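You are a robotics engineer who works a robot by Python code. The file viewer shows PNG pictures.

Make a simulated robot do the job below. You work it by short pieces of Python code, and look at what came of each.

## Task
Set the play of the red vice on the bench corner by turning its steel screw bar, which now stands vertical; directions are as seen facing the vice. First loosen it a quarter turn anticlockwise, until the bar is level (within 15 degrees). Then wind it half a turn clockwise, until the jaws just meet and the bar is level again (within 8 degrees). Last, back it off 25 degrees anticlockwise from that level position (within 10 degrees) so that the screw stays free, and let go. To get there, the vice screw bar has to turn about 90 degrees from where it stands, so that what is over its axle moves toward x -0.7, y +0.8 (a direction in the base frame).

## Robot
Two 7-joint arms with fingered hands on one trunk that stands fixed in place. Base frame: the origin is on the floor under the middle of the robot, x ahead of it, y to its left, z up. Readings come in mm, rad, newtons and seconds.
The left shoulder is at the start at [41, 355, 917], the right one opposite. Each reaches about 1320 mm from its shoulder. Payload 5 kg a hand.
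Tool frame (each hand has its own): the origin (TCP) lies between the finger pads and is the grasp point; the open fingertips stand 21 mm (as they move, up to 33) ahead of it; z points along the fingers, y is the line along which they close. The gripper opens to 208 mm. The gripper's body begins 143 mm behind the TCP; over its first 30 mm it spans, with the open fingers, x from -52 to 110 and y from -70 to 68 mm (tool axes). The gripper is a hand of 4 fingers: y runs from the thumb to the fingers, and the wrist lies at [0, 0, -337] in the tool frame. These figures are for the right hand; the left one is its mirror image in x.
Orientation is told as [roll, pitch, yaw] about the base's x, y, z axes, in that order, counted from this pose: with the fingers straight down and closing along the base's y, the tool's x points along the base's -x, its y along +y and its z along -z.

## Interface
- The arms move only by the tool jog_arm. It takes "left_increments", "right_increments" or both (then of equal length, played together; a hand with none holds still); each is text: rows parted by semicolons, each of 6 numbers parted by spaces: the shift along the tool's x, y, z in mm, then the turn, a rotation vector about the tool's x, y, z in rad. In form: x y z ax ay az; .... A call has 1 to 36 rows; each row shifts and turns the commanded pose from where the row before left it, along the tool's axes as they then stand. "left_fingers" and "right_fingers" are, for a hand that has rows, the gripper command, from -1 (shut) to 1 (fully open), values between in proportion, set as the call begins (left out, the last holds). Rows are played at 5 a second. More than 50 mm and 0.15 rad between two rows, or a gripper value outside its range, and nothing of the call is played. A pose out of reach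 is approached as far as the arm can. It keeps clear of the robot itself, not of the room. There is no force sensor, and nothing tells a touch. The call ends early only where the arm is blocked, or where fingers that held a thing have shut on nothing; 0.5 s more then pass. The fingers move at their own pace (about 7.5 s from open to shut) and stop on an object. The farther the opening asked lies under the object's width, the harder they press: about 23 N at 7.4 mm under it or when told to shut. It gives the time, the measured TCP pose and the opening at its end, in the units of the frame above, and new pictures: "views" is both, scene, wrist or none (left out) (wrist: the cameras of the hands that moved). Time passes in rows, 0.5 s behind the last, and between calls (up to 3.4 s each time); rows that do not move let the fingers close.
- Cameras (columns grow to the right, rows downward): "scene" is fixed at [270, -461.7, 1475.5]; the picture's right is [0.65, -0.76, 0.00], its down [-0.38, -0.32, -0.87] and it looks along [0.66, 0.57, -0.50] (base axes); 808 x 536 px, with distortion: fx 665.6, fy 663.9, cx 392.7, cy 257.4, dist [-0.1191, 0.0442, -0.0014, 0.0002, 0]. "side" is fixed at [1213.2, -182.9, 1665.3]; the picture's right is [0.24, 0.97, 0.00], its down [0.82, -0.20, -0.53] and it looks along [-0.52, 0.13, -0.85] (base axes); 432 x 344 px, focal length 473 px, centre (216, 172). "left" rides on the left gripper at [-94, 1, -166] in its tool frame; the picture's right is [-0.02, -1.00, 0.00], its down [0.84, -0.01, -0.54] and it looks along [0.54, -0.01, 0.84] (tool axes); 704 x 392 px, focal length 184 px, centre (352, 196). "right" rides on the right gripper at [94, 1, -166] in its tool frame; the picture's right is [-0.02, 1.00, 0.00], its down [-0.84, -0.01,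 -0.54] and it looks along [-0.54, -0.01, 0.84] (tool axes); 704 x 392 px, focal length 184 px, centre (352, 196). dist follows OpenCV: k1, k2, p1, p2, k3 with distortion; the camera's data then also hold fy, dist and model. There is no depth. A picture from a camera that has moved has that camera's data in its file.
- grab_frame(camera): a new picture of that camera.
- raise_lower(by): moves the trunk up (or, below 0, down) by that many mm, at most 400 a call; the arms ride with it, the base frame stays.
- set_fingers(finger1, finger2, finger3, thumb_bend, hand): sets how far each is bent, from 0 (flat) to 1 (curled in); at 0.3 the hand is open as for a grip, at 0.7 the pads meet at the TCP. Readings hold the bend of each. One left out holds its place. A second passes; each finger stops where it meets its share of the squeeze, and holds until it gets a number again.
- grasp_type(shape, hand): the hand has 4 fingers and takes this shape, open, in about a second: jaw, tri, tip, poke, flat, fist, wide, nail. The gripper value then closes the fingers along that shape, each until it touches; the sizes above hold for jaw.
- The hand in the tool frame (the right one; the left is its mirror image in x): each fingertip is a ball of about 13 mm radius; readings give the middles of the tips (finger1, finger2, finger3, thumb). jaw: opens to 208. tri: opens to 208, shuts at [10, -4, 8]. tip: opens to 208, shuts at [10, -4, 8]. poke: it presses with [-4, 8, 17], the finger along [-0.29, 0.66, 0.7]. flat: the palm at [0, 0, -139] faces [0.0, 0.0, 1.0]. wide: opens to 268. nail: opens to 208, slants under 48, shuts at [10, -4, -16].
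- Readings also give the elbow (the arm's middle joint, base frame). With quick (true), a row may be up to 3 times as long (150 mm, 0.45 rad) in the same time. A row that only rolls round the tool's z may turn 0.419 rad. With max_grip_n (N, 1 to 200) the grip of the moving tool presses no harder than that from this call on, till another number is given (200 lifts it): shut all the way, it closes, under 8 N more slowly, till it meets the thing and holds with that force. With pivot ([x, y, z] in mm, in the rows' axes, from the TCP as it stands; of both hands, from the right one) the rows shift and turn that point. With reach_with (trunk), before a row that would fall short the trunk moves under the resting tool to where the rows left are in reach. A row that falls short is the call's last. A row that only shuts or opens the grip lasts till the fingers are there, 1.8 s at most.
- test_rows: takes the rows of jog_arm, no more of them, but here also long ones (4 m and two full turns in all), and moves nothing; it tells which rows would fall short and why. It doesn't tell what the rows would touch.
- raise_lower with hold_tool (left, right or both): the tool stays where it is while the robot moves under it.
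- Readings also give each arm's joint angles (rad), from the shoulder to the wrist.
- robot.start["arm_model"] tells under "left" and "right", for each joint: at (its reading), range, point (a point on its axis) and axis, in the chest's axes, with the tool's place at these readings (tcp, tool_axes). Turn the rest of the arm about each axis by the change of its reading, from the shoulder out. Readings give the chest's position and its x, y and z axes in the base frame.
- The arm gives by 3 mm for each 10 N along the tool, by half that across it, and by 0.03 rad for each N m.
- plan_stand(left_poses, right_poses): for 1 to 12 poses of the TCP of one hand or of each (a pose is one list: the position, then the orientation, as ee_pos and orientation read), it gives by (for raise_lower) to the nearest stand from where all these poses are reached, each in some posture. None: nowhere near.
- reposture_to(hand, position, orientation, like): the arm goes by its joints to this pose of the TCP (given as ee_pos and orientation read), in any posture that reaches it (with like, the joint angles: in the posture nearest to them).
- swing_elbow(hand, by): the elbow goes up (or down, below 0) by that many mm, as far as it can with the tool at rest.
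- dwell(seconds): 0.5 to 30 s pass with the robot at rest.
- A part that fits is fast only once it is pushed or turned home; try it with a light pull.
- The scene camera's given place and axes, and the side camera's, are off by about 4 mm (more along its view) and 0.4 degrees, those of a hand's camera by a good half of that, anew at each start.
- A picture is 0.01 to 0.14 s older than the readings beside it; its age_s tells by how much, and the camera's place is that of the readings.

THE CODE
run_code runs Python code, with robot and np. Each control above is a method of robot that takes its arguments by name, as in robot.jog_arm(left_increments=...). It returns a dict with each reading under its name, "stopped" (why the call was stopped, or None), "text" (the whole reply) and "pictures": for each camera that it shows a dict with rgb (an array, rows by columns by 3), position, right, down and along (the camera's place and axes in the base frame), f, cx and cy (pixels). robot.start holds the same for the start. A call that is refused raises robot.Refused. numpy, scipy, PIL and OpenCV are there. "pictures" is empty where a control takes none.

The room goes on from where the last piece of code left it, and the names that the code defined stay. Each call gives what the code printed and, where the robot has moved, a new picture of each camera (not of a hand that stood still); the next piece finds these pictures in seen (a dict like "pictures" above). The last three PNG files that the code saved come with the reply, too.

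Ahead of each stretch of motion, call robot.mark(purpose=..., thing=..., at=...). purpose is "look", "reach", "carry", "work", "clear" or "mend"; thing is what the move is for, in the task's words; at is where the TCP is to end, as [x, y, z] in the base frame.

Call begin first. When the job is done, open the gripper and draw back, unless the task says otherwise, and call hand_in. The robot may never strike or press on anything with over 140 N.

Request:
begin()

```text
The code runs in /workdir/runs/start0.
time: 0.0
left_ee_pos: [677.7, 242.1, 1058.4]
left_orientation: [0.002, 0.0, -0.001]
left_width: 207.4
left_shape: jaw
left_bend: [0.3, 0.3, 0.3, 0.3]
left_fingertips: [[-29.2, 116.6, 7.5], [29.2, 116.6, 8.5], [29.3, -118.0, 8.3], [-29.7, -116.5, 7.9]]
left_joint angles: [2.251, 0.513, -1.497, 1.375, -1.093, 2.011, -0.579]
left_elbow: [422.1, 571.7, 1179.8]
right_ee_pos: [715.0, -311.9, 1068.4]
right_orientation: [-0.001, -0.002, -0.001]
right_width: 208.0
right_shape: jaw
right_bend: [0.3, 0.3, 0.3, 0.3]
right_fingertips: [[28.7, 115.3, 9.4], [-28.9, 116.4, 9.1], [-28.0, -116.2, 8.8], [29.6, -116.5, 7.5]]
right_joint angles: [2.304, 0.557, -1.611, 1.272, -1.103, 2.011, 2.384]
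right_elbow: [402.1, -593.3, 1190.3]
trunk travel left (down, up): [-297.0, 324.0]
chest position: [21.1, 0.1, 918.6]
chest axes: [[0.9966, 0.0, -0.0821], [0.0, 1.0, 0.0], [0.0821, 0.0, 0.9966]]
at 0 s; pictures: scene, right, left, side
```

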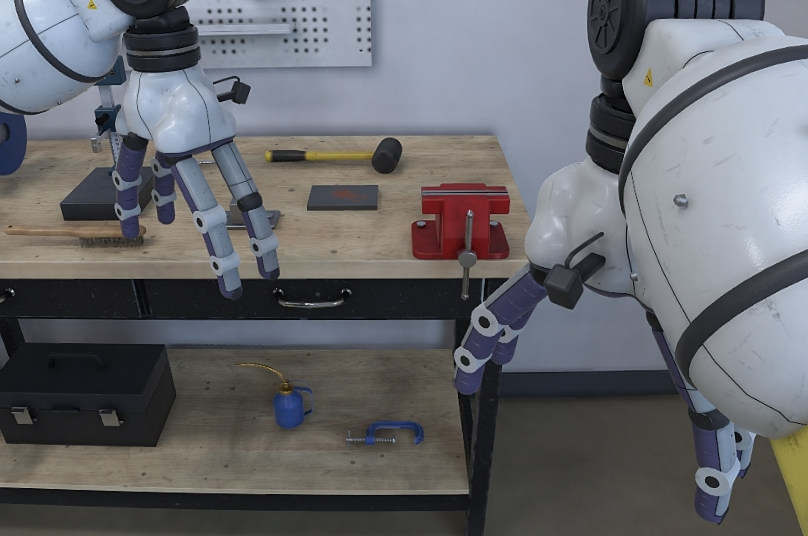

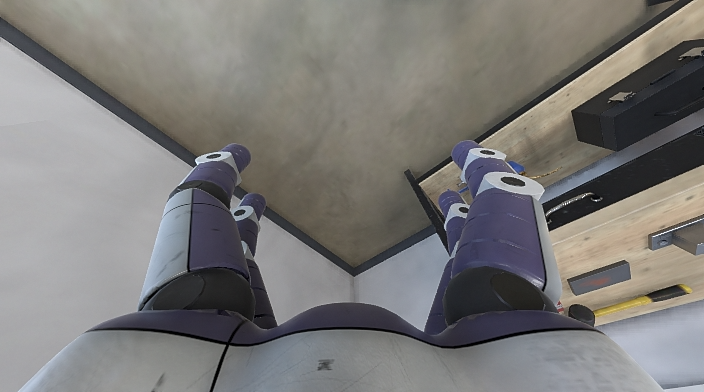

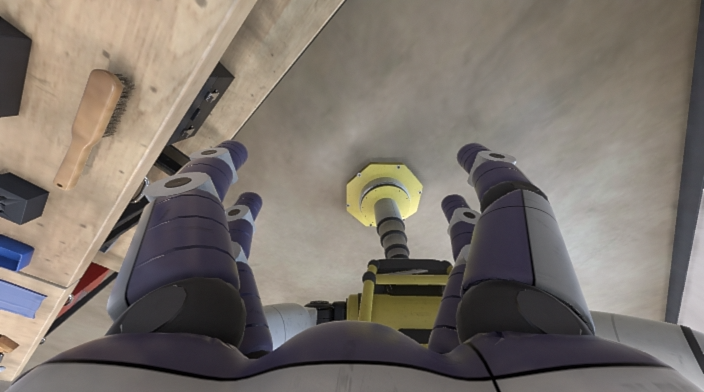

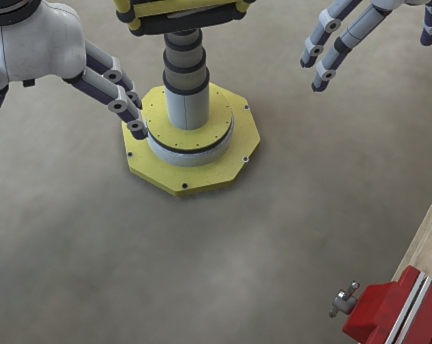

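```python
import cv2, json
from PIL import Image
from scipy.spatial.transform import Rotation as Rot
S=robot.start
print(S.keys())
for k,p in S['pictures'].items():
    print(k,{a:b for a,b in p.items() if a!='rgb'})
print(json.dumps(S['arm_model']))
def crop(p,box,k,name):
    im=Image.fromarray(p['rgb'] if isinstance(p,dict) else p).crop(box)
    im.resize((im.width*k,im.height*k),Image.BICUBIC).save(name)
crop(S['pictures']['scene'],(400,170,530,310),7,'a.png')
crop(S['pictures']['side'],(312,244,432,344),8,'b.png')
```

```text
dict_keys(['stopped', 'text', 'time', 'left_ee_pos', 'left_orientation', 'left_width', 'left_shape', 'left_bend', 'left_fingertips', 'left_joint angles', 'left_elbow', 'right_ee_pos', 'right_orientation', 'right_width', 'right_shape', 'right_bend', 'right_fingertips', 'right_joint angles', 'right_elbow', 'trunk travel left (down, up)', 'chest position', 'chest axes', 'pictures', 'arm_model'])
scene {'position': array([ 270. , -461.7, 1475.5]), 'right': array([ 0.6522, -0.7581,  0.    ]), 'down': array([-0.3755, -0.3231, -0.8687]), 'along': array([ 0.6585,  0.5666, -0.4953]), 'f': 665.6, 'cx': 392.7, 'cy': 257.4, 'fy': 663.9, 'dist': array([-0.1191,  0.0442, -0.0014,  0.0002,  0.    ]), 'model': 'radial', 'age_s': 0.023}
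right {'position': array([ 619.4, -309.6, 1235.6]), 'right': array([1.520e-02, 9.999e-01, 3.000e-04]), 'down': array([ 0.842 , -0.013 ,  0.5393]), 'along': array([ 0.5392, -0.008 , -0.8421]), 'f': 183.9, 'cx': 352.0, 'cy': 196.0, 'age_s': 0.037}
left {'position': array([ 771.9,  242.8, 1222.8]), 'right': array([ 0.0156, -0.9999, -0.0013]), 'down': array([-0.8419, -0.0138,  0.5395]), 'along': array([-0.5394, -0.0073, -0.842 ]), 'f': 183.9, 'cx': 352.0, 'cy': 196.0, 'age_s': 0.046}
side {'position': array([1213.2, -182.9, 1665.3]), 'right': array([0.2378, 0.9713, 0.    ]), 'down': array([ 0.8227, -0.2015, -0.5315]), 'along': array([-0.5163,  0.1264, -0.847 ]), 'f': 472.6, 'cx': 216.0, 'cy': 172.0, 'age_s': 0.021}
{"left": {"at": [2.252, 0.51295, -1.49819, 1.37445, -1.09258, 2.00992, -0.58015], "range": [[-1.15192, 2.96706], [-0.40143, 2.56563], [-2.56563, 2.56563], [0.03491, 2.51327], [-2.86234, 2.86234], [-2.00713, 2.00713], [-3.00197, 3.00197]], "point": [[20.0, 268.6, 0.0], [20.0, 355.3, 0.0], [123.5, 430.3, 83.9], [377.4, 573.1, 293.1], [468.9, 483.3, 380.4], [616.1, 241.3, 529.0], [620.6, 241.3, 474.2]], "axis": [[0.0, -1.0, 0.0], [-0.6296, 0.0, 0.7769], [-0.6769, -0.4907, -0.5486], [0.6557, -0.0633, -0.7524], [-0.4601, 0.7567, -0.4646], [0.8333, 0.5486, 0.0683], [-0.0818, 0.0002, 0.9966]], "slides": [false, false, false, false, false, false, false], "tcp": [643.7, 241.2, 193.0], "tool_axes": [[-0.9966, -0.0005, -0.0818], [-0.0005, 1.0, -0.0003], [0.0818, -0.0002, -0.9966]]}, "right": {"at": [2.30366, 0.55589, -1.61129, 1.27304, -1.10357, 2.00992, 2.38325], "range": [[-1.15192, 2.96706], [-0.40143, 2.56563], [-2.56563, 2.56563], [0.03491, 2.51327], [-2.86234, 2.86234], [-2.00713, 2.00713], [-3.00197, 3.00197]], "point": [[20.0, -268.6, 0.0], [20.0, -355.3, 0.0], [116.6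, -436.0, 86.9], [357.3, -592.7, 301.6], [463.4, -521.9, 389.8], [650.8, -311.9, 541.8], [655.3, -311.9, 486.9]], "axis": [[0.0, -1.0, 0.0], [0.669, 0.0, -0.7433], [0.6313, -0.5278, 0.5682], [-0.6526, 0.0344, 0.757], [0.5858, 0.6566, 0.4752], [-0.723, 0.6882, -0.0596], [0.0824, 0.0002, -0.9966]], "slides": [false, false, false, false, false, false, false], "tcp": [678.5, -311.8, 205.7], "tool_axes": [[-0.9966, 0.0008, -0.0824], [0.0007, 1.0, 0.0003], [0.0824, 0.0002, -0.9966]]}}
at 0 s; pictures: a.png, b.png
```

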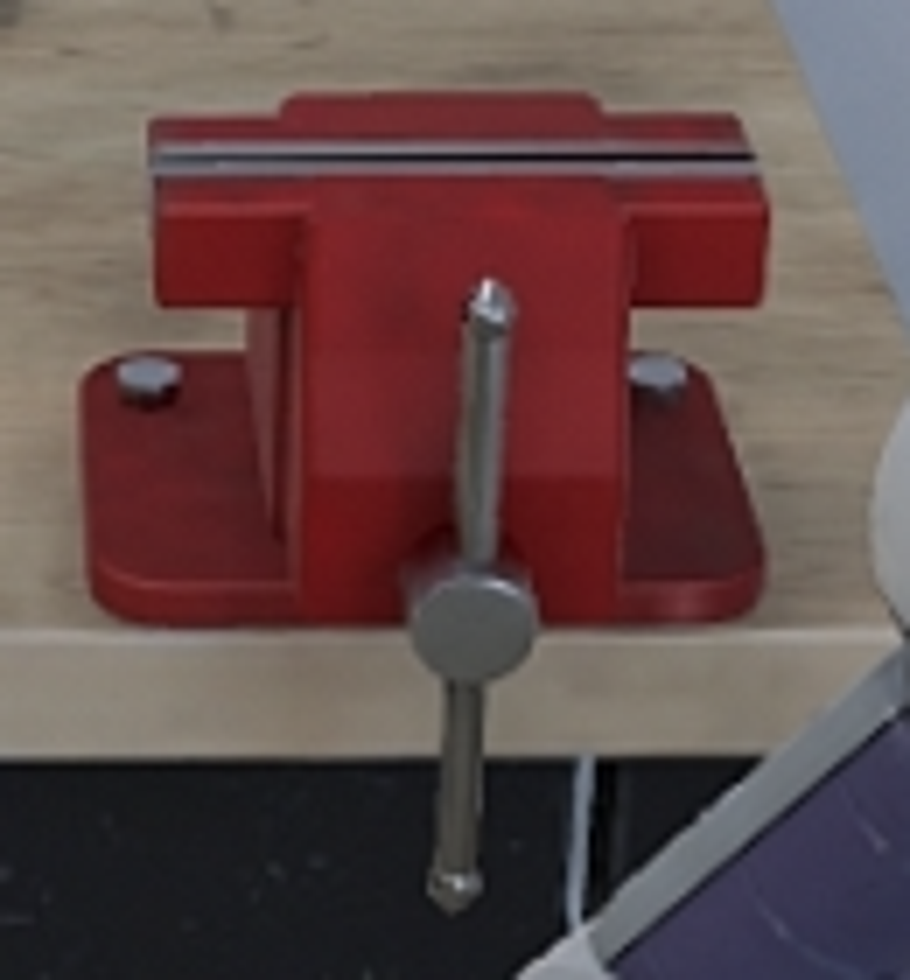

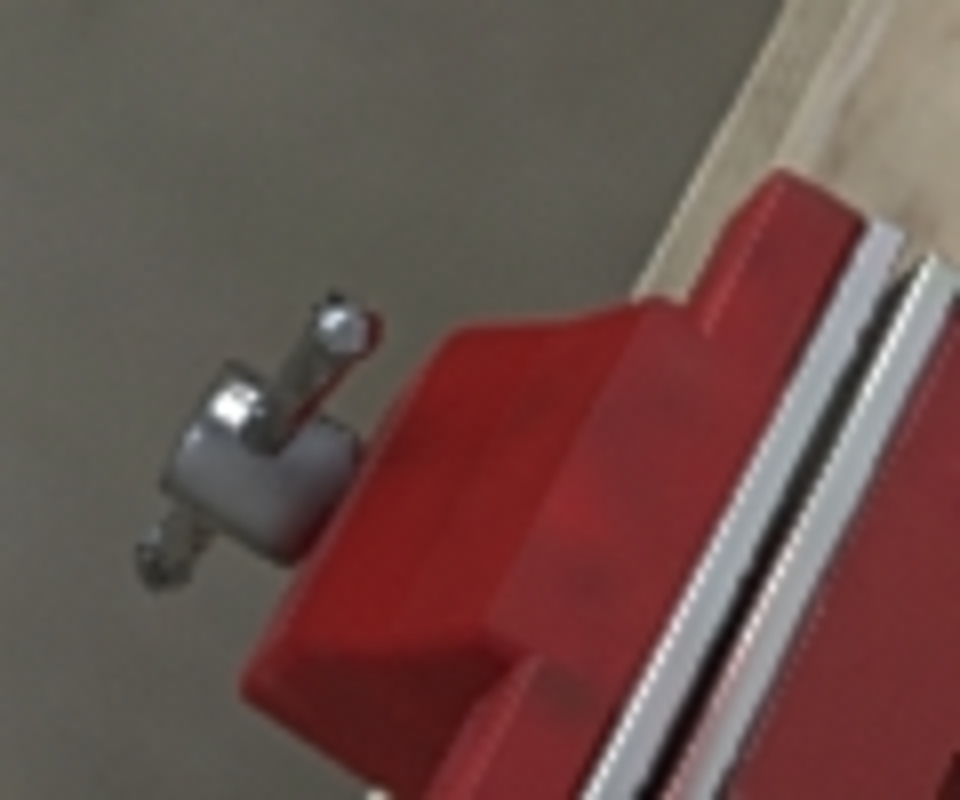

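```python
np.set_printoptions(precision=3,suppress=True,linewidth=150)
def ray(p,u,v):
    K=np.array([[p['f'],0,p['cx']],[0,p.get('fy',p['f']),p['cy']],[0,0,1]])
    d=np.array(p.get('dist',np.zeros(5)),float)
    x,y=cv2.undistortPoints(np.array([[[u,v]]],float),K,d)[0,0]
    r=x*p['right']+y*p['down']+p['along']
    return np.array(p['position'],float),r/np.linalg.norm(r)
def proj(p,X):
    X=np.atleast_2d(X)-p['position']
    c=np.stack([X@p['right'],X@p['down'],X@p['along']],1)
    K=np.array([[p['f'],0,p['cx']],[0,p.get('fy',p['f']),p['cy']],[0,0,1]])
    return cv2.projectPoints(c,np.zeros(3),np.zeros(3),K,np.array(p.get('dist',np.zeros(5)),float))[0][:,0]
def tri(rs):
    A=sum(np.eye(3)-np.outer(d,d) for o,d in rs);b=sum((np.eye(3)-np.outer(d,d))@o for o,d in rs)
    X=np.linalg.solve(A,b)
    return X,[round(float(np.linalg.norm(np.cross(X-o,d))),1) for o,d in rs]
def onz(r,z): return r[0]+r[1]*(z-r[0][2])/r[1][2]
sc=S['pictures']['scene'];sd=S['pictures']['side']
A=lambda u,v: ray(sc,400+u/7-.5,170+v/7-.5)
B=lambda u,v: ray(sd,312+u/8-.5,244+v/8-.5)
for n,a,b in [('top',(489,308),(343,327)),('bot',(455,886),(163,560)),('hubface',(475,628),(195,425)),('jaw front top left',(157,207),(782,172)),('steel left near',(152,176),(872,215)),('body fl',(303,480),(450,335)),('body fr',(622,478),(243,685))]:
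    print(n,*tri([A(*a),B(*b)]))
for z in (900,):
    d=onz(A(756,166),z)-onz(A(152,168),z);print(d,np.degrees(np.arctan2(d[1],d[0])))
    d=onz(B(630,795),z)-onz(B(902,240),z);print(d,np.degrees(np.arctan2(d[1],d[0])))
    d=onz(ray(sc,520,260),z)-onz(ray(sc,0,262),z);print(d,np.degrees(np.arctan2(d[1],d[0])))
crop(sc,(0,100,540,340),3,'a.png')
```

```text
top [1049.02    53.86  1026.267] [1.5, 1.5]
bot [1047.929   53.568  874.978] [2.5, 2.5]
hubface [1040.818   46.926  950.718] [1.6, 1.6]
jaw front top left [1041.161  140.682 1027.187] [0.9, 0.9]
steel left near [1052.632  151.676 1028.07 ] [1.2, 1.2]
body fl [1040.492   94.727  971.518] [0.0, 0.0]
body fr [1090.136   36.226  970.686] [3.3, 3.3]
[ 120.903 -136.845    0.   ] -48.53946341923668
[  90.379 -103.801    0.   ] -48.954195828820126
[ 610.118 -695.887    0.   ] -48.757395889465535
at 0 s; pictures: a.png
```

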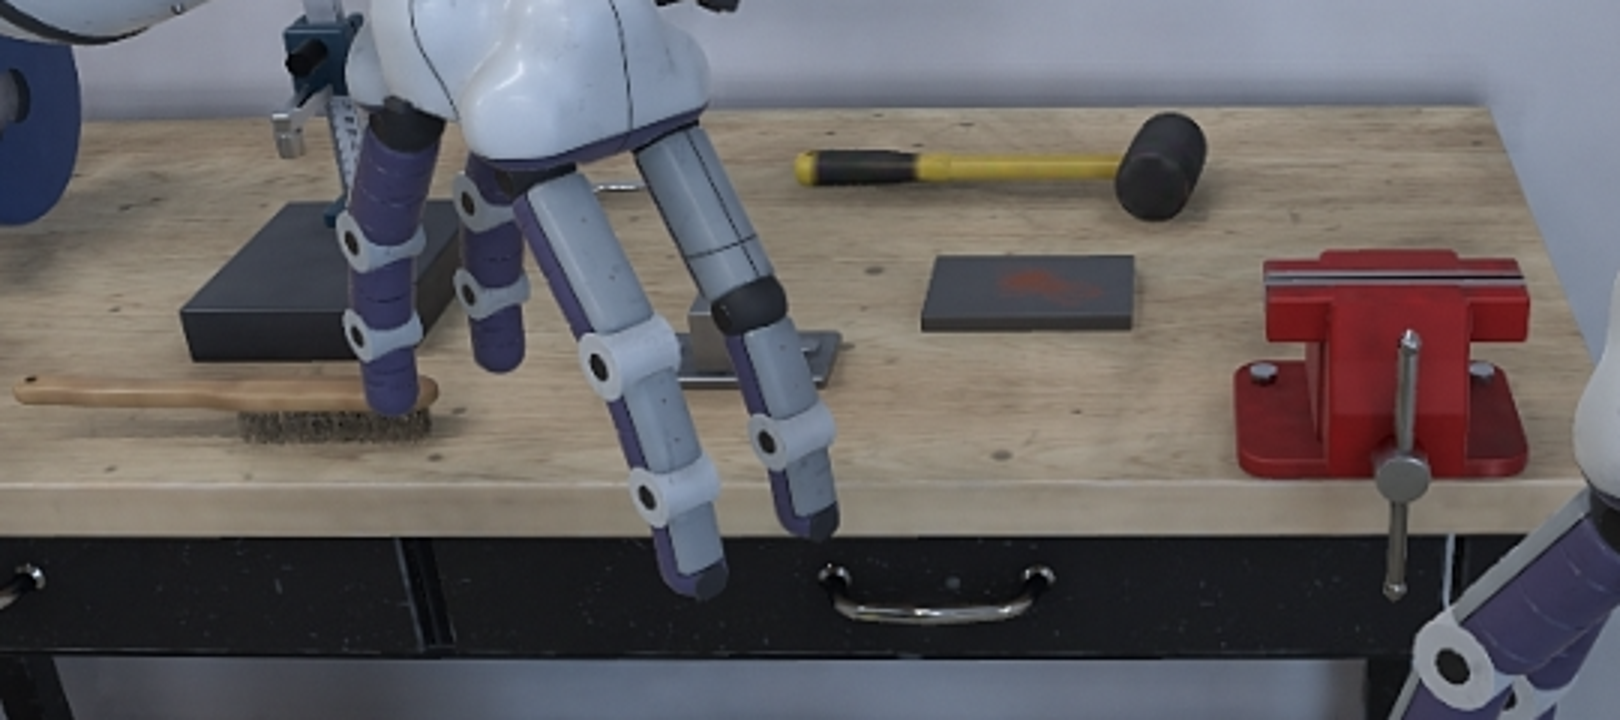

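```python
from scipy.optimize import least_squares
C=np.array([1048.5,53.7,950.6]);th=np.radians(41.25);n=np.array([np.cos(th),np.sin(th),0]);up=np.array([0,0,1.]);rt=np.cross(n,up)
R0=np.diag([-1.,1,-1])
def Rof(o): return Rot.from_euler('xyz',o).as_matrix()@R0
def oof(R): return Rot.from_matrix(R@R0.T).as_euler('xyz')
def fk(q,h='right',st=S,pts=False):
    m=S['arm_model'][h];R=np.eye(3);t=np.zeros(3);P=[]
    for i in range(7):
        a=np.array(m['axis'][i]);p=np.array(m['point'][i]);P.append(R@p+t)
        Ri=Rot.from_rotvec(a/np.linalg.norm(a)*(q[i]-m['at'][i])).as_matrix()
        t=R@(p-Ri@p)+t;R=R@Ri
    Rc=np.array(st['chest axes']).T;pc=np.array(st['chest position'])
    out=(Rc@(R@np.array(m['tcp'])+t)+pc,Rc@R@np.array(m['tool_axes']).T)
    return out+(np.array(P)@Rc.T+pc,) if pts else out
q0=np.array(S['right_joint angles']);print(fk(q0,pts=True))
def ik(p,R,q,h='right',st=S):
    rg=np.array(S['arm_model'][h]['range']);q=np.clip(q,rg[:,0]+1e-4,rg[:,1]-1e-4)
    def f(x):
        a,b=fk(x,h,st);return np.r_[(a-p)/300,Rot.from_matrix(b@R.T).as_rotvec(),0.01*(x-q)]
    s=least_squares(f,q,bounds=(rg[:,0],rg[:,1]));return s.x,np.linalg.norm(s.fun[:6])
def rows_from(p,R,poses):
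    out=[]
    for a,b in poses:
        out.append(np.r_[R.T@(a-p),Rot.from_matrix(R.T@b).as_rotvec()]);p,R=a,b
    return np.array(out)
def txt(rows): return '; '.join(' '.join('%.4f'%v for v in r) for r in rows)
p0=np.array(S['right_ee_pos']);Rs=Rof(S['right_orientation'])
Rz=lambda a: Rot.from_rotvec([0,0,a]).as_matrix()
for sgn in (1,-1):
    Rg=np.stack([sgn*up,np.cross(n,sgn*up),n],1)
    rv=Rot.from_matrix(Rs.T@Rg).as_rotvec();print('sgn',sgn,np.linalg.norm(rv))
    q=q0
    for s in np.linspace(0,1,11)[1:]:
        q,e=ik(p0+(C-10*n-p0)*s,Rs@Rot.from_rotvec(rv*s).as_matrix(),q);print(q,round(e,4),fk(q,pts=True)[2][3])
    rows=rows_from(p0,Rs,[(C-80*n,Rg),(C-10*n,Rg),(C-10*n,Rg@Rz(-np.pi/2)),(C-10*n,Rg),(C-10*n,Rg@Rz(np.pi/2+.1))])
    print(robot.test_rows(right_increments=txt(rows))['text'])
# bench edge
for z in (890,900,910,920):
    print(z,(onz(A(600,632),z)-C)@n,(onz(B(830,100),z)-C)@n)
```

```text
(array([ 714.001, -312.658, 1068.448]), array([[-1.   ,  0.003, -0.   ],
       [ 0.003,  1.   ,  0.001],
       [ 0.   ,  0.001, -1.   ]]), array([[  41.032, -268.5  ,  916.958],
       [  41.032, -355.2  ,  916.958],
       [ 144.34 , -436.044,  995.613],
       [ 401.638, -593.102, 1189.812],
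       [ 514.687, -522.597, 1269.165],
       [ 714.187, -313.113, 1405.679],
       [ 714.132, -313.055, 1350.596]]))
sgn 1 2.638650171586184
[ 2.242  0.53  -1.594  1.15  -1.01   1.932  2.527] 0.0 [ 422.593 -580.826 1171.096]
[ 2.178  0.526 -1.571  1.078 -0.921  1.824  2.678] 0.0 [ 438.449 -578.953 1147.342]
[ 2.112  0.543 -1.546  1.063 -0.842  1.677  2.834] 0.0 [ 448.963 -586.797 1119.535]
[ 2.043  0.576 -1.524  1.102 -0.779  1.486  2.991] 0.0001 [ 454.257 -601.887 1088.637]
[ 2.155  0.599 -1.852  1.179 -0.454  1.163  3.002] 0.0002 [ 432.675 -613.027 1119.997]
[ 2.204  0.597 -2.041  1.277 -0.189  0.869  3.002] 0.0001 [ 424.808 -614.216 1133.085]
[ 2.182  0.594 -2.087  1.375  0.008  0.584  3.002] 0.0001 [ 430.652 -613.417 1123.366]
[ 2.084  0.59  -2.006  1.456  0.136  0.292  3.002] 0.0001 [ 449.441 -610.538 1087.512]
[ 1.908  0.564 -1.81   1.503  0.189 -0.01   3.002] 0.0001 [ 478.775 -596.994 1021.84 ]
[ 1.679  0.478 -1.543  1.499  0.154 -0.304  3.002] 0.0001 [ 510.388 -556.717  930.293]
every row is in reach
right fingertips at the last pose, as now bent (base frame): [[1058.0, 40.0, 832.0], [1019.0, 84.0, 838.0], [1035.0, 66.0, 1069.0], [1073.0, 22.0, 1064.0]]
sgn -1 1.6940981980222651
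[ 2.284  0.573 -1.583  1.354 -1.176  1.851  2.368] 0.0 [ 403.126 -600.479 1181.172]
[ 2.255  0.595 -1.559  1.441 -1.257  1.686  2.362] 0.0 [ 405.8   -610.101 1168.061]
[ 2.216  0.616 -1.543  1.526 -1.353  1.516  2.363] 0.0 [ 410.288 -619.416 1151.315]
[ 2.168  0.634 -1.535  1.604 -1.467  1.341  2.372] 0.0 [ 416.921 -626.992 1131.248]
[ 2.11   0.644 -1.535  1.666 -1.605  1.163  2.391] 0.0 [ 426.12  -631.438 1107.963]
[ 2.041  0.644 -1.541  1.707 -1.772  0.985  2.424] 0.0 [ 438.472 -631.368 1080.836]
[ 1.956  0.63  -1.541  1.718 -1.975  0.814  2.474] 0.0001 [ 454.664 -625.375 1047.334]
[ 1.841  0.599 -1.513  1.692 -2.217  0.658  2.532] 0.0001 [ 474.643 -611.828 1001.847]
[ 1.692  0.545 -1.436  1.621 -2.475  0.513  2.569] 0.0001 [ 495.372 -587.861  939.893]
[ 1.525  0.458 -1.313  1.499 -2.711  0.349  2.551] 0.0001 [ 511.298 -548.46   866.147]
every row is in reach
right fingertips at the last pose, as now bent (base frame): [[1035.0, 66.0, 1069.0], [1073.0, 23.0, 1063.0], [1058.0, 40.0, 832.0], [1019.0, 83.0, 837.0]]
890 91.57295574262514 72.30717439288763
900 74.20818923591995 70.95956214016259
910 56.84342272921475 69.61194988743748
920 39.47865622250981 68.26433763471243
at 0 s; pictures: scene, side
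```

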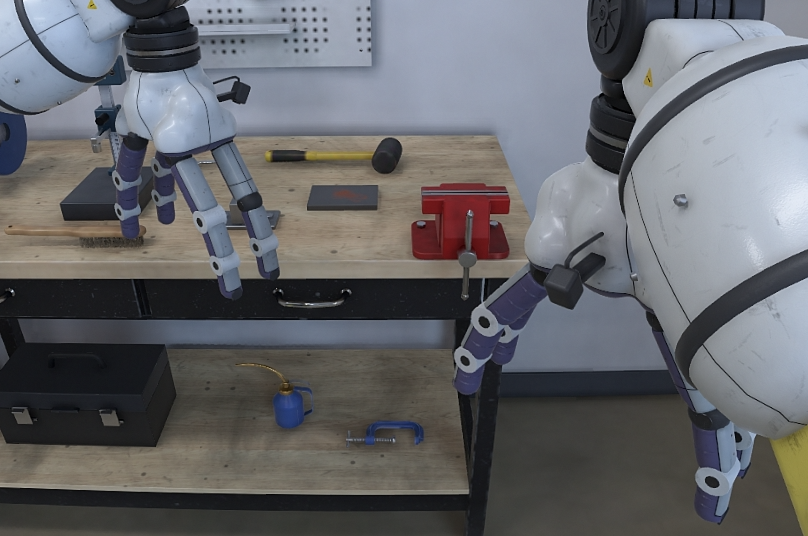

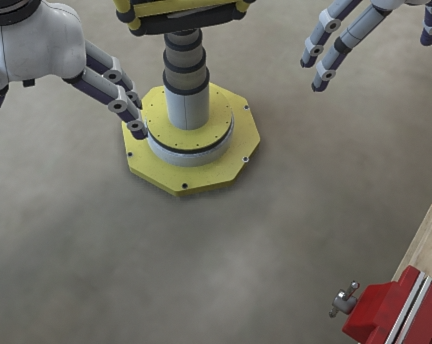

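```python
Rg=np.stack([-up,np.cross(n,-up),n],1)
pre=C-90*n
def rolltest(path,p=p0,R=Rs):
    for sg in (1,-1):
        k=36-len(path)-1
        angs=np.radians([60,80,100,120,140,160,180])[:k]
        poses=path+[(C-10*n,Rg)]+[(C-10*n,Rg@Rz(sg*a)) for a in angs]
        t=robot.test_rows(right_increments=txt(rows_from(p,R,poses)))
        print(sg,len(path)+1,t['text'])
    return t
t=rolltest([(pre,Rg)]);print(t.keys())
qg,e=ik(pre,Rg,np.array([1.7,.55,-1.55,1.6,0.1,-.35,-.15]));print(qg,e)
path=[]
for s in np.linspace(0,1,25)[1:]:
    a,b,P=fk(q0+(qg-q0)*s,pts=True);path.append((a,b));print(a,b[:,2],b[:,0],P[3])
rolltest(path);
```

```text
1 2 right hand would fall short: row 6, 7, 8, 9 (row 6: the arm would meet the robot's body; short by 0.0 mm and 0.07 rad; another posture of the arm reaches the last pose; with reach_with the robot looks for a place from which the rows are in reach)
right fingertips at the last pose, as now bent (base frame): [[1123.0, -34.0, 979.0], [1123.0, -34.0, 921.0], [970.0, 141.0, 922.0], [968.0, 141.0, 980.0]]
-1 2 every row is in reach
right fingertips at the last pose, as now bent (base frame): [[1123.0, -34.0, 979.0], [1123.0, -34.0, 921.0], [970.0, 141.0, 922.0], [968.0, 141.0, 980.0]]
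dict_keys(['stopped', 'text', 'every row is in reach', 'right fingertips at the last pose, as now bent (base frame)', 'pictures'])
[ 1.681  0.631 -1.543  1.713  0.136 -0.365 -0.115] 1.604066117041103e-05
[ 723.723 -275.124 1050.551] [ 0.006  0.099 -0.995] [-0.991 -0.132 -0.019] [ 407.938 -594.489 1180.024]
[ 730.946 -237.197 1035.952] [ 0.007  0.199 -0.98 ] [-0.965 -0.254 -0.058] [ 413.97  -595.874 1170.091]
[ 736.111 -199.477 1024.785] [ 0.003  0.298 -0.954] [-0.926 -0.358 -0.115] [ 419.73  -597.257 1160.02 ]
[ 739.714 -162.544 1017.085] [-0.003  0.395 -0.919] [-0.878 -0.441 -0.187] [ 425.215 -598.638 1149.818]
[ 742.294 -126.941 1012.778] [-0.01   0.488 -0.873] [-0.823 -0.5   -0.27 ] [ 430.423 -600.017 1139.494]
[ 744.404  -93.168 1011.68 ] [-0.017  0.577 -0.817] [-0.764 -0.535 -0.361] [ 435.35  -601.394 1129.054]
[ 746.594  -61.67  1013.5  ] [-0.022  0.658 -0.753] [-0.704 -0.544 -0.456] [ 439.994 -602.769 1118.506]
[ 749.388  -32.835 1017.843] [-0.023  0.732 -0.681] [-0.646 -0.531 -0.549] [ 444.353 -604.142 1107.858]
[ 753.263   -6.985 1024.221] [-0.019  0.797 -0.603] [-0.589 -0.497 -0.638] [ 448.425 -605.512 1097.119]
[ 758.628   15.626 1032.066] [-0.009  0.853 -0.522] [-0.534 -0.445 -0.719] [ 452.207 -606.881 1086.295]
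[ 765.81    34.813 1040.744] [ 0.009  0.899 -0.438] [-0.482 -0.38  -0.79 ] [ 455.698 -608.247 1075.394]
[ 775.04    50.459 1049.577] [ 0.034  0.935 -0.354] [-0.431 -0.306 -0.849] [ 458.897 -609.611 1064.425]
[ 786.437   62.515 1057.86 ] [ 0.068  0.96  -0.272] [-0.382 -0.227 -0.896] [ 461.802 -610.974 1053.396]
[ 800.007   70.994 1064.886] [ 0.11   0.975 -0.194] [-0.333 -0.148 -0.931] [ 464.413 -612.334 1042.314]
[ 815.639   75.967 1069.967] [ 0.16   0.98  -0.123] [-0.285 -0.073 -0.956] [ 466.728 -613.691 1031.187]
[ 833.103   77.557 1072.457] [ 0.216  0.975 -0.059] [-0.236 -0.007 -0.972] [ 468.747 -615.047 1020.024]
[ 852.06    75.934 1071.772] [ 0.279  0.96  -0.006] [-0.189  0.048 -0.981] [ 470.47  -616.4   1008.831]
[ 872.07    71.3   1067.414] [0.347 0.937 0.035] [-0.142  0.09  -0.986] [ 471.896 -617.751  997.618]
[ 892.604   63.891 1058.987] [0.418 0.906 0.064] [-0.099  0.116 -0.988] [ 473.026 -619.1    986.393]
[ 913.062   53.959 1046.209] [0.49  0.868 0.08 ] [-0.061  0.125 -0.99 ] [ 473.86  -620.447  975.162]
[ 932.795   41.772 1028.929] [0.561 0.824 0.081] [-0.03   0.117 -0.993] [ 474.398 -621.791  963.934]
[ 951.123   27.6   1007.129] [0.63  0.773 0.067] [-0.008  0.093 -0.996] [ 474.641 -623.133  952.718]
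[967.36   11.71  980.933] [0.694 0.718 0.04 ] [ 0.002  0.054 -0.999] [ 474.59  -624.473  941.519]
[980.838  -5.64  950.6  ] [0.752 0.659 0.   ] [-0.  0. -1.] [ 474.246 -625.81   930.348]
1 25 every row is in reach
right fingertips at the last pose, as now bent (base frame): [[1123.0, -34.0, 979.0], [1123.0, -34.0, 921.0], [970.0, 141.0, 922.0], [969.0, 141.0, 980.0]]
-1 25 every row is in reach
right fingertips at the last pose, as now bent (base frame): [[1123.0, -34.0, 979.0], [1123.0, -34.0, 921.0], [970.0, 141.0, 922.0], [969.0, 141.0, 980.0]]
at 0 s; pictures: scene, side
```

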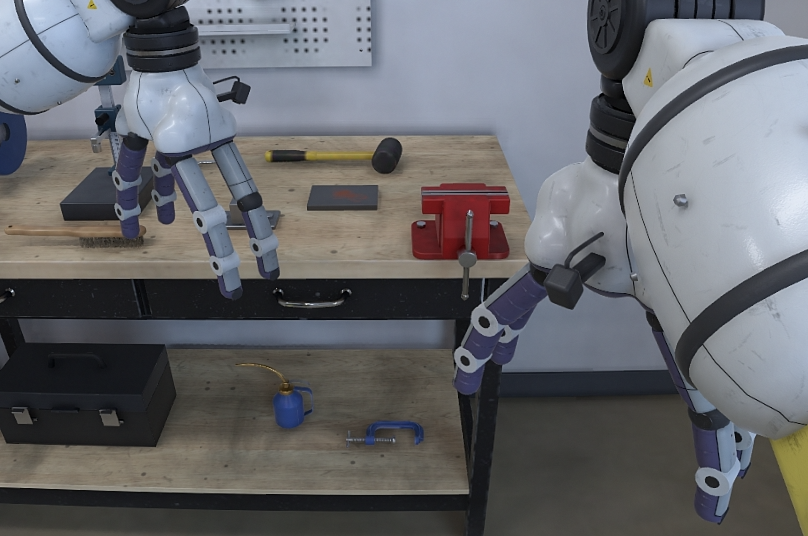

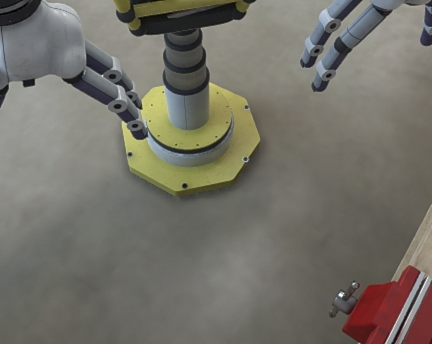

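```python
pre=C-85*n
qg,e=ik(pre,Rg,qg)
N=28
u=np.linspace(0,1,N+1)[1:];ss=0.5*u+0.5*(3*u**2-2*u**3)
path=[];q=q0
off=p0-fk(q0)[0]
for s in ss:
    ql=q0+(qg-q0)*s;pl=p0+(pre-p0)*s
    w=np.array([1,1,2,1,2,1,2.])
    f=lambda x: np.r_[(fk(x)[0]+off*(1-s)-pl)/150,w*(x-ql)]
    q=least_squares(f,q).x
    a,b,P=fk(q,pts=True);a=a+off*(1-s);path.append((a,b));print(a,b[:,2],q,round((a-C)@n))
path[-1]=(pre,Rg)
rows=rows_from(p0,Rs,path);print(np.linalg.norm(rows[:,:3],axis=1),np.linalg.norm(rows[:,3:],axis=1),np.linalg.norm(rows[:,3:],axis=1).sum())
rolltest(path);
```

```text
[ 720.284 -305.324 1065.832] [ 0.009  0.055 -0.998] [ 2.299  0.572 -1.61   1.274 -1.08   1.969  2.335] -483
[ 726.563 -297.567 1062.864] [ 0.019  0.118 -0.993] [ 2.291  0.589 -1.609  1.277 -1.052  1.919  2.277] -474
[ 733.777 -288.726 1059.553] [ 0.029  0.189 -0.982] [ 2.281  0.609 -1.607  1.281 -1.02   1.862  2.21 ] -462
[ 741.864 -278.9   1055.953] [ 0.038  0.267 -0.963] [ 2.267  0.632 -1.606  1.286 -0.985  1.799  2.136] -450
[ 750.758 -268.191 1052.112] [ 0.047  0.349 -0.936] [ 2.25   0.655 -1.605  1.293 -0.946  1.729  2.056] -436
[ 760.387 -256.705 1048.072] [ 0.056  0.433 -0.9  ] [ 2.228  0.68  -1.604  1.301 -0.904  1.654  1.969] -421
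[ 770.677 -244.547 1043.866] [ 0.065  0.517 -0.854] [ 2.202  0.705 -1.603  1.312 -0.859  1.573  1.876] -406
[ 781.549 -231.823 1039.521] [ 0.075  0.598 -0.798] [ 2.173  0.729 -1.602  1.325 -0.811  1.488  1.779] -389
[ 792.922 -218.637 1035.058] [ 0.086  0.674 -0.734] [ 2.14   0.752 -1.601  1.34  -0.761  1.399  1.678] -372
[ 804.714 -205.091 1030.49 ] [ 0.1    0.742 -0.663] [ 2.103  0.773 -1.6    1.358 -0.709  1.305  1.573] -354
[ 816.839 -191.283 1025.831] [ 0.118  0.802 -0.585] [ 2.065  0.792 -1.599  1.379 -0.656  1.208  1.466] -336
[ 829.209 -177.31  1021.088] [ 0.14   0.852 -0.505] [ 2.025  0.807 -1.598  1.402 -0.601  1.108  1.357] -317
[ 841.735 -163.264 1016.27 ] [ 0.167  0.891 -0.423] [ 1.984  0.819 -1.597  1.427 -0.546  1.004  1.246] -299
[ 854.322 -149.237 1011.388] [ 0.198  0.918 -0.343] [ 1.944  0.827 -1.595  1.454 -0.49   0.899  1.134] -280
[ 866.875 -135.319 1006.452] [ 0.235  0.935 -0.267] [ 1.904  0.831 -1.594  1.483 -0.434  0.792  1.023] -261
[ 879.294 -121.601 1001.477] [ 0.277  0.941 -0.196] [ 1.867  0.831 -1.592  1.512 -0.378  0.684  0.912] -243
[ 891.474 -108.172  996.483] [ 0.322  0.937 -0.134] [ 1.832  0.827 -1.59   1.542 -0.323  0.575  0.803] -225
[903.311 -95.121 991.492] [ 0.37   0.926 -0.08 ] [ 1.801  0.818 -1.587  1.571 -0.269  0.467  0.695] -207
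[914.704 -82.537 986.534] [ 0.42   0.907 -0.037] [ 1.774  0.806 -1.584  1.598 -0.216  0.359  0.591] -190
[925.552 -70.503 981.645] [ 0.47   0.883 -0.004] [ 1.75   0.791 -1.58   1.623 -0.165  0.255  0.49 ] -174
[935.765 -59.099 976.864] [0.519 0.855 0.018] [ 1.731  0.772 -1.575  1.645 -0.116  0.154  0.393] -159
[945.266 -48.4   972.238] [0.565 0.825 0.031] [ 1.716  0.751 -1.571  1.664 -0.07   0.057  0.3  ] -145
[953.988 -38.474 967.818] [0.608 0.793 0.037] [ 1.704  0.729 -1.566  1.678 -0.026 -0.033  0.213] -132
[961.881 -29.381 963.654] [0.646 0.762 0.036] [ 1.695  0.706 -1.561  1.689  0.014 -0.116  0.133] -120
[968.907 -21.174 959.799] [0.68  0.733 0.03 ] [ 1.689  0.683 -1.556  1.696  0.051 -0.191  0.059] -109
[975.043 -13.903 956.306] [0.709 0.705 0.021] [ 1.685  0.66  -1.551  1.7    0.084 -0.258 -0.008] -100
[980.275  -7.613 953.224] [0.733 0.68  0.011] [ 1.683  0.64  -1.547  1.701  0.112 -0.315 -0.066] -92
[984.594  -2.344 950.6  ] [0.752 0.659 0.   ] [ 1.682  0.621 -1.543  1.701  0.136 -0.362 -0.115] -85
[ 8.818 10.411 11.881 13.225 14.44  15.523 16.473 17.291 17.976 18.531 18.957 19.255 19.427 19.469 19.382 19.161 18.805 18.313 17.684 16.924 16.038
 15.037 13.933 12.74  11.47  10.135  8.743  7.3  ] [0.074 0.085 0.096 0.104 0.111 0.117 0.12  0.121 0.121 0.12  0.117 0.114 0.109 0.104 0.098 0.093 0.087 0.082 0.078 0.073 0.07  0.067 0.063 0.06
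 0.056 0.051 0.046 0.039] 2.477129478168125
1 29 every row is in reach
right fingertips at the last pose, as now bent (base frame): [[1123.0, -34.0, 979.0], [1123.0, -34.0, 921.0], [970.0, 141.0, 922.0], [969.0, 141.0, 980.0]]
-1 29 every row is in reach
right fingertips at the last pose, as now bent (base frame): [[1123.0, -34.0, 979.0], [1123.0, -34.0, 921.0], [970.0, 141.0, 922.0], [969.0, 141.0, 980.0]]
at 0 s; pictures: scene, side
```

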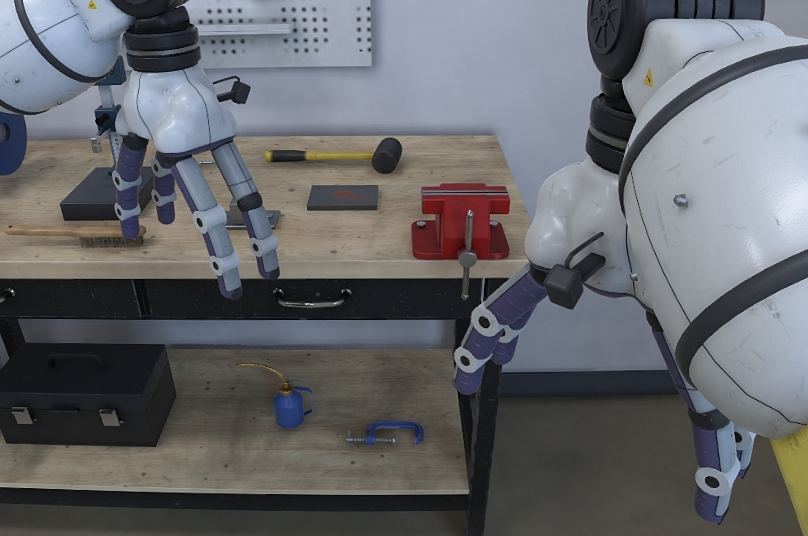

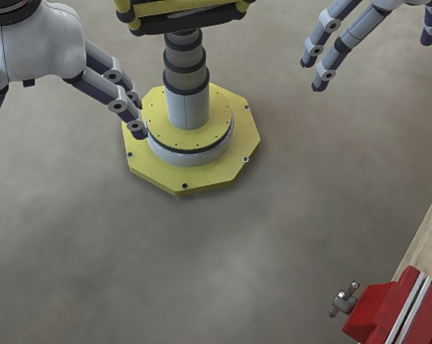

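```python
robot.mark(purpose="reach",thing="vice screw bar",at=list(C-11*n))
r=robot.jog_arm(right_increments=txt(rows),right_fingers=-0.57,views="both")
print(r['text'])
cmdp,cmdR=pre.copy(),Rg.copy()
P1={k:robot.grab_frame(camera=k)['pictures'][k] for k in ('scene','side','right')};r1=r
crop(P1['scene'],(400,170,540,330),6,'a.png')
crop(P1['side'],(252,204,432,344),6,'b.png')
crop(P1['right'],(262,130,442,300),6,'c.png')
```

```text
time: 6.3
left_ee_pos: [677.7, 242.1, 1058.3]
left_orientation: [0.002, 0.0, -0.001]
left_width: 207.5
left_shape: jaw
left_bend: [0.3, 0.3, 0.3, 0.3]
left_fingertips: [[-29.2, 116.6, 7.5], [29.2, 116.6, 8.5], [29.3, -118.0, 8.3], [-29.7, -116.5, 7.9]]
left_joint angles: [2.25, 0.513, -1.497, 1.375, -1.093, 2.011, -0.579]
left_elbow: [422.1, 571.7, 1179.8]
right_ee_pos: [983.7, -2.1, 950.5]
right_orientation: [1.545, -1.566, -0.822]
right_width: 44.7
right_shape: jaw
right_bend: [0.61, 0.61, 0.61, 0.61]
right_fingertips: [[28.8, 34.6, 7.8], [-29.3, 34.7, 8.5], [-29.3, -34.9, 8.6], [29.5, -34.8, 7.8]]
right_joint angles: [2.119, 0.515, -2.155, 1.7, -0.527, -0.45, 0.965]
right_elbow: [459.8, -576.6, 1105.5]
right joints allow a turn about the tool's z of: [5.061, -4.363]
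trunk travel left (down, up): [-297.0, 324.0]
chest position: [19.5, -0.8, 920.0]
chest axes: [[0.9967, -0.0001, -0.0816], [0.0001, 1.0, -0.0001], [0.0816, 0.0001, 0.9967]]
at 6 s; pictures: scene, right, side, a.png, b.png, c.png
```

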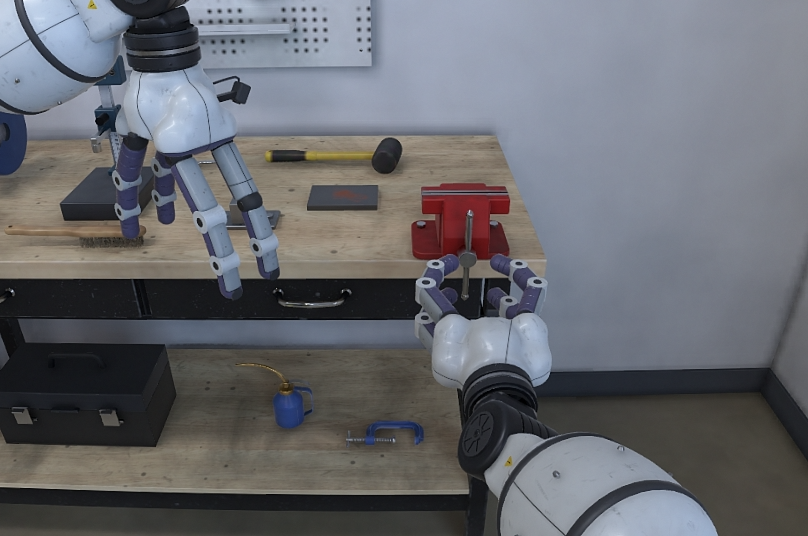

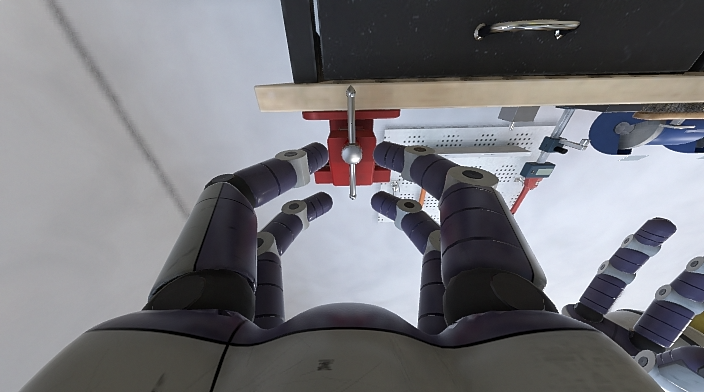

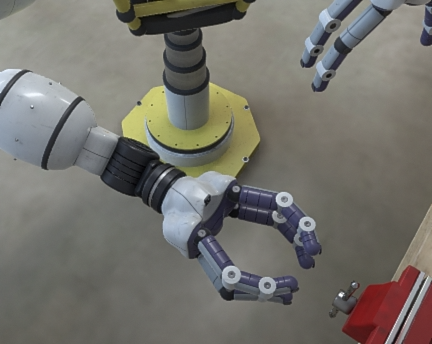

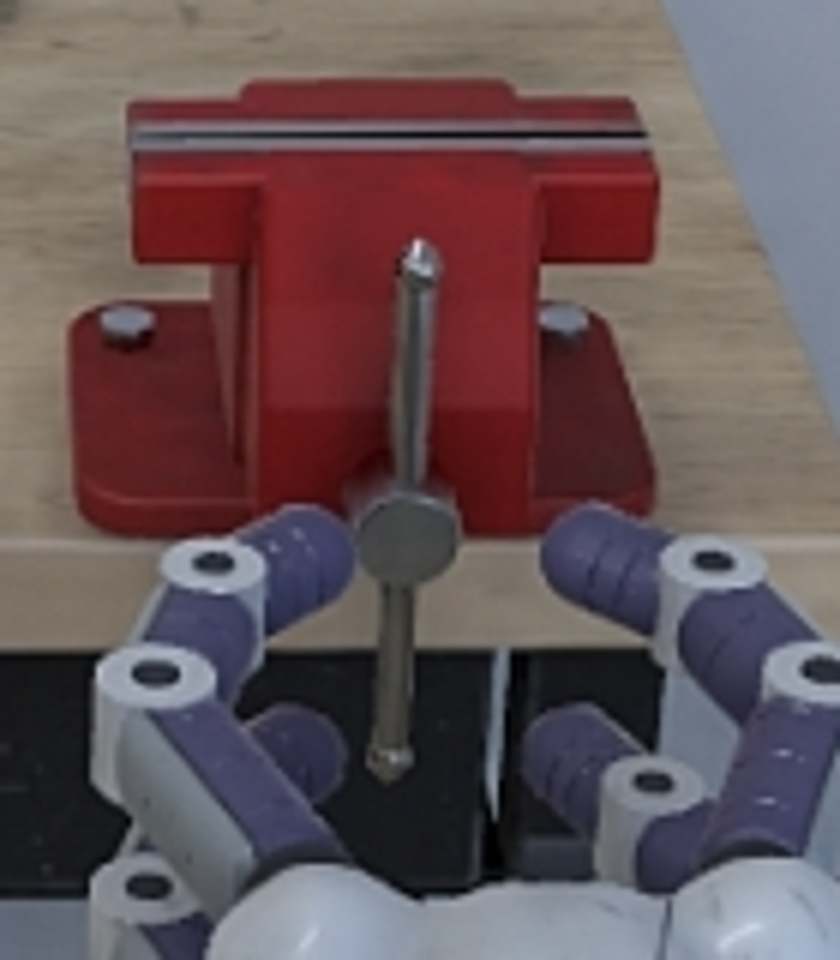

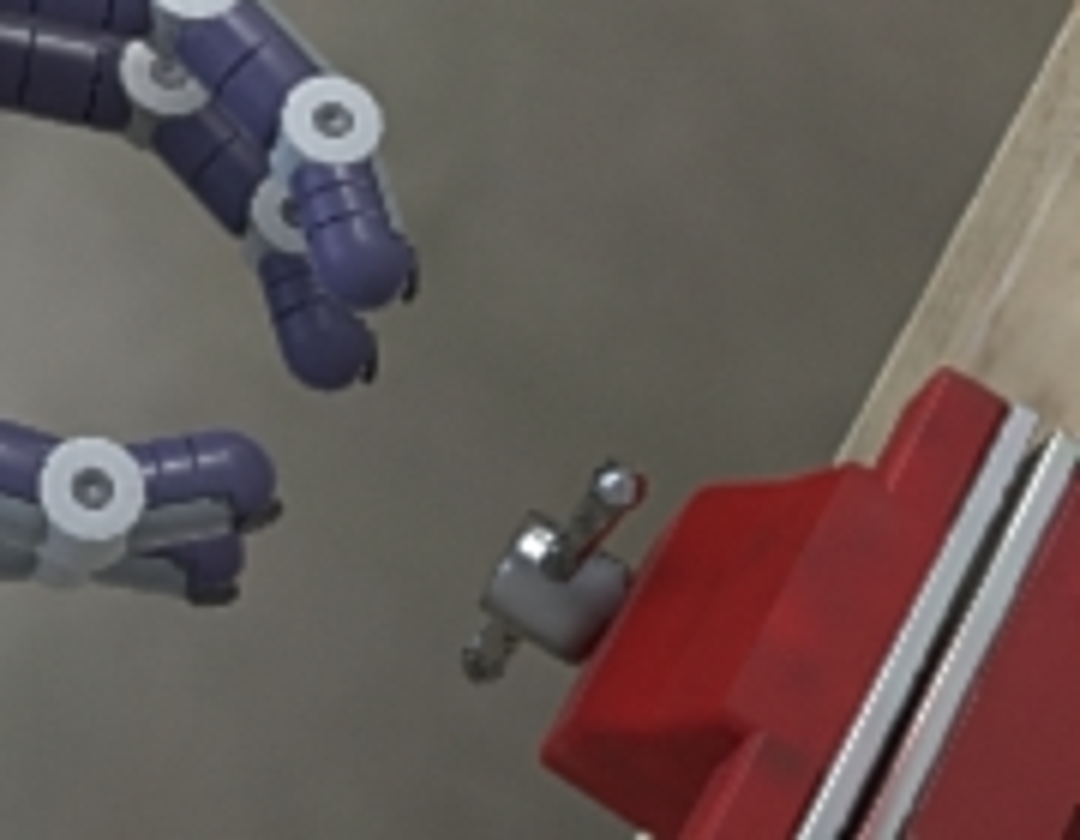

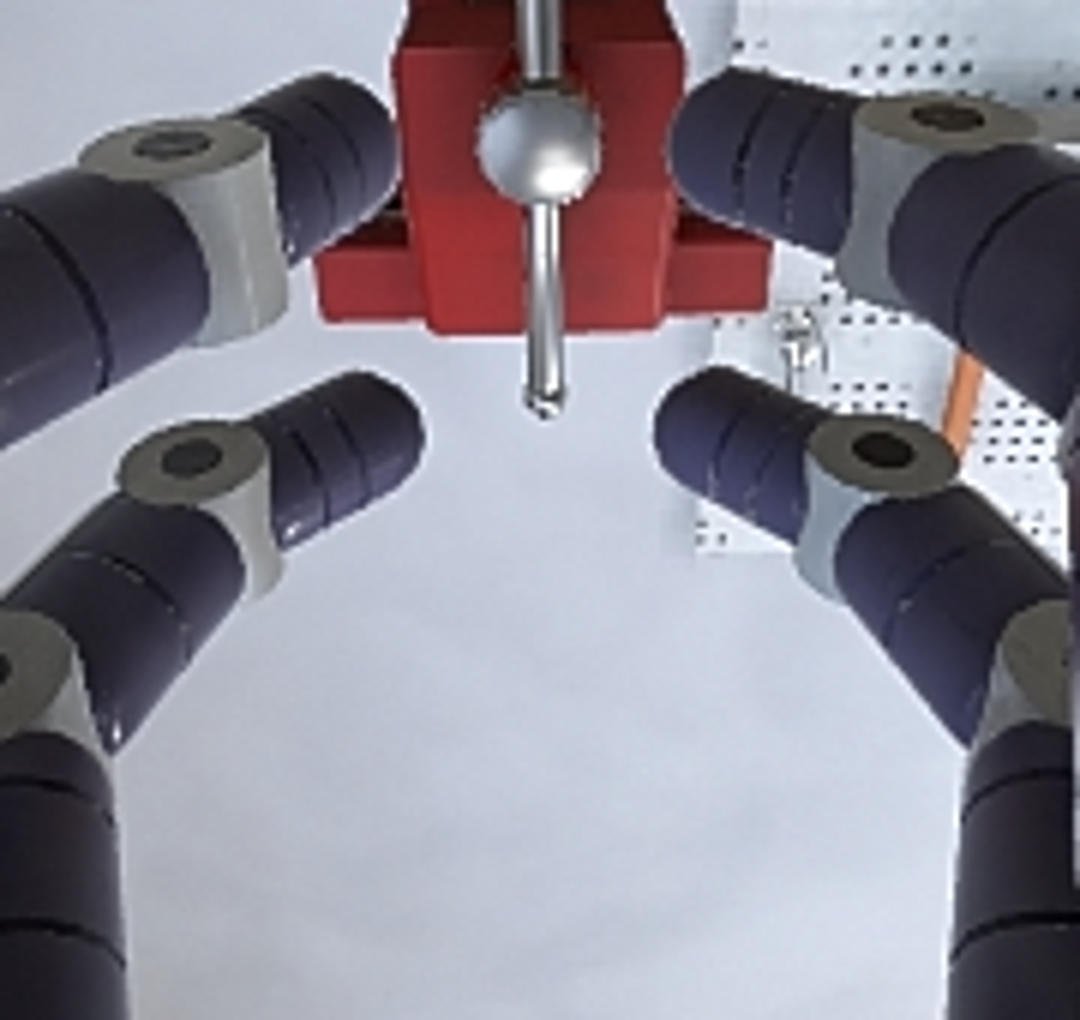

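```python
from PIL import ImageDraw
def tips(r): return np.array(r['right_ee_pos'])+np.array(r['right_fingertips'])@Rof(r['right_orientation']).T
def over(p,box,k,name,balls,gamma=0.7):
    a=(255*(p['rgb']/255.)**gamma).astype(np.uint8)
    im=Image.fromarray(a).crop(box);im=im.resize((im.width*k,im.height*k),Image.BICUBIC);d=ImageDraw.Draw(im)
    for X,rad,col in balls:
        v=X-p['position'];v/=np.linalg.norm(v);e1=np.cross(v,p['down']);e1/=np.linalg.norm(e1);e2=np.cross(v,e1)
        t=np.linspace(0,2*np.pi,40);uv=(proj(p,X+rad*(np.outer(np.cos(t),e1)+np.outer(np.sin(t),e2)))+.5-box[:2])*k
        d.line([tuple(x) for x in uv],fill=col,width=1)
    im.save(name)
balls=[(t,13,'lime') for t in tips(r1)]+[(C+75.5*up,6,'yellow'),(C-75.5*up,6,'yellow'),(C-10*n,1,'yellow')]
over(P1['scene'],(425,200,525,315),10,'a.png',balls)
over(P1['side'],(275,232,375,325),11,'b.png',balls)
over(P1['right'],(297,80,407,225),8,'c.png',balls)
print(Rot.from_matrix(Rg.T@Rof(r1['right_orientation'])).as_rotvec())
```

```text
[-0.003  0.     0.005]
at 6 s; pictures: a.png, b.png, c.png
```

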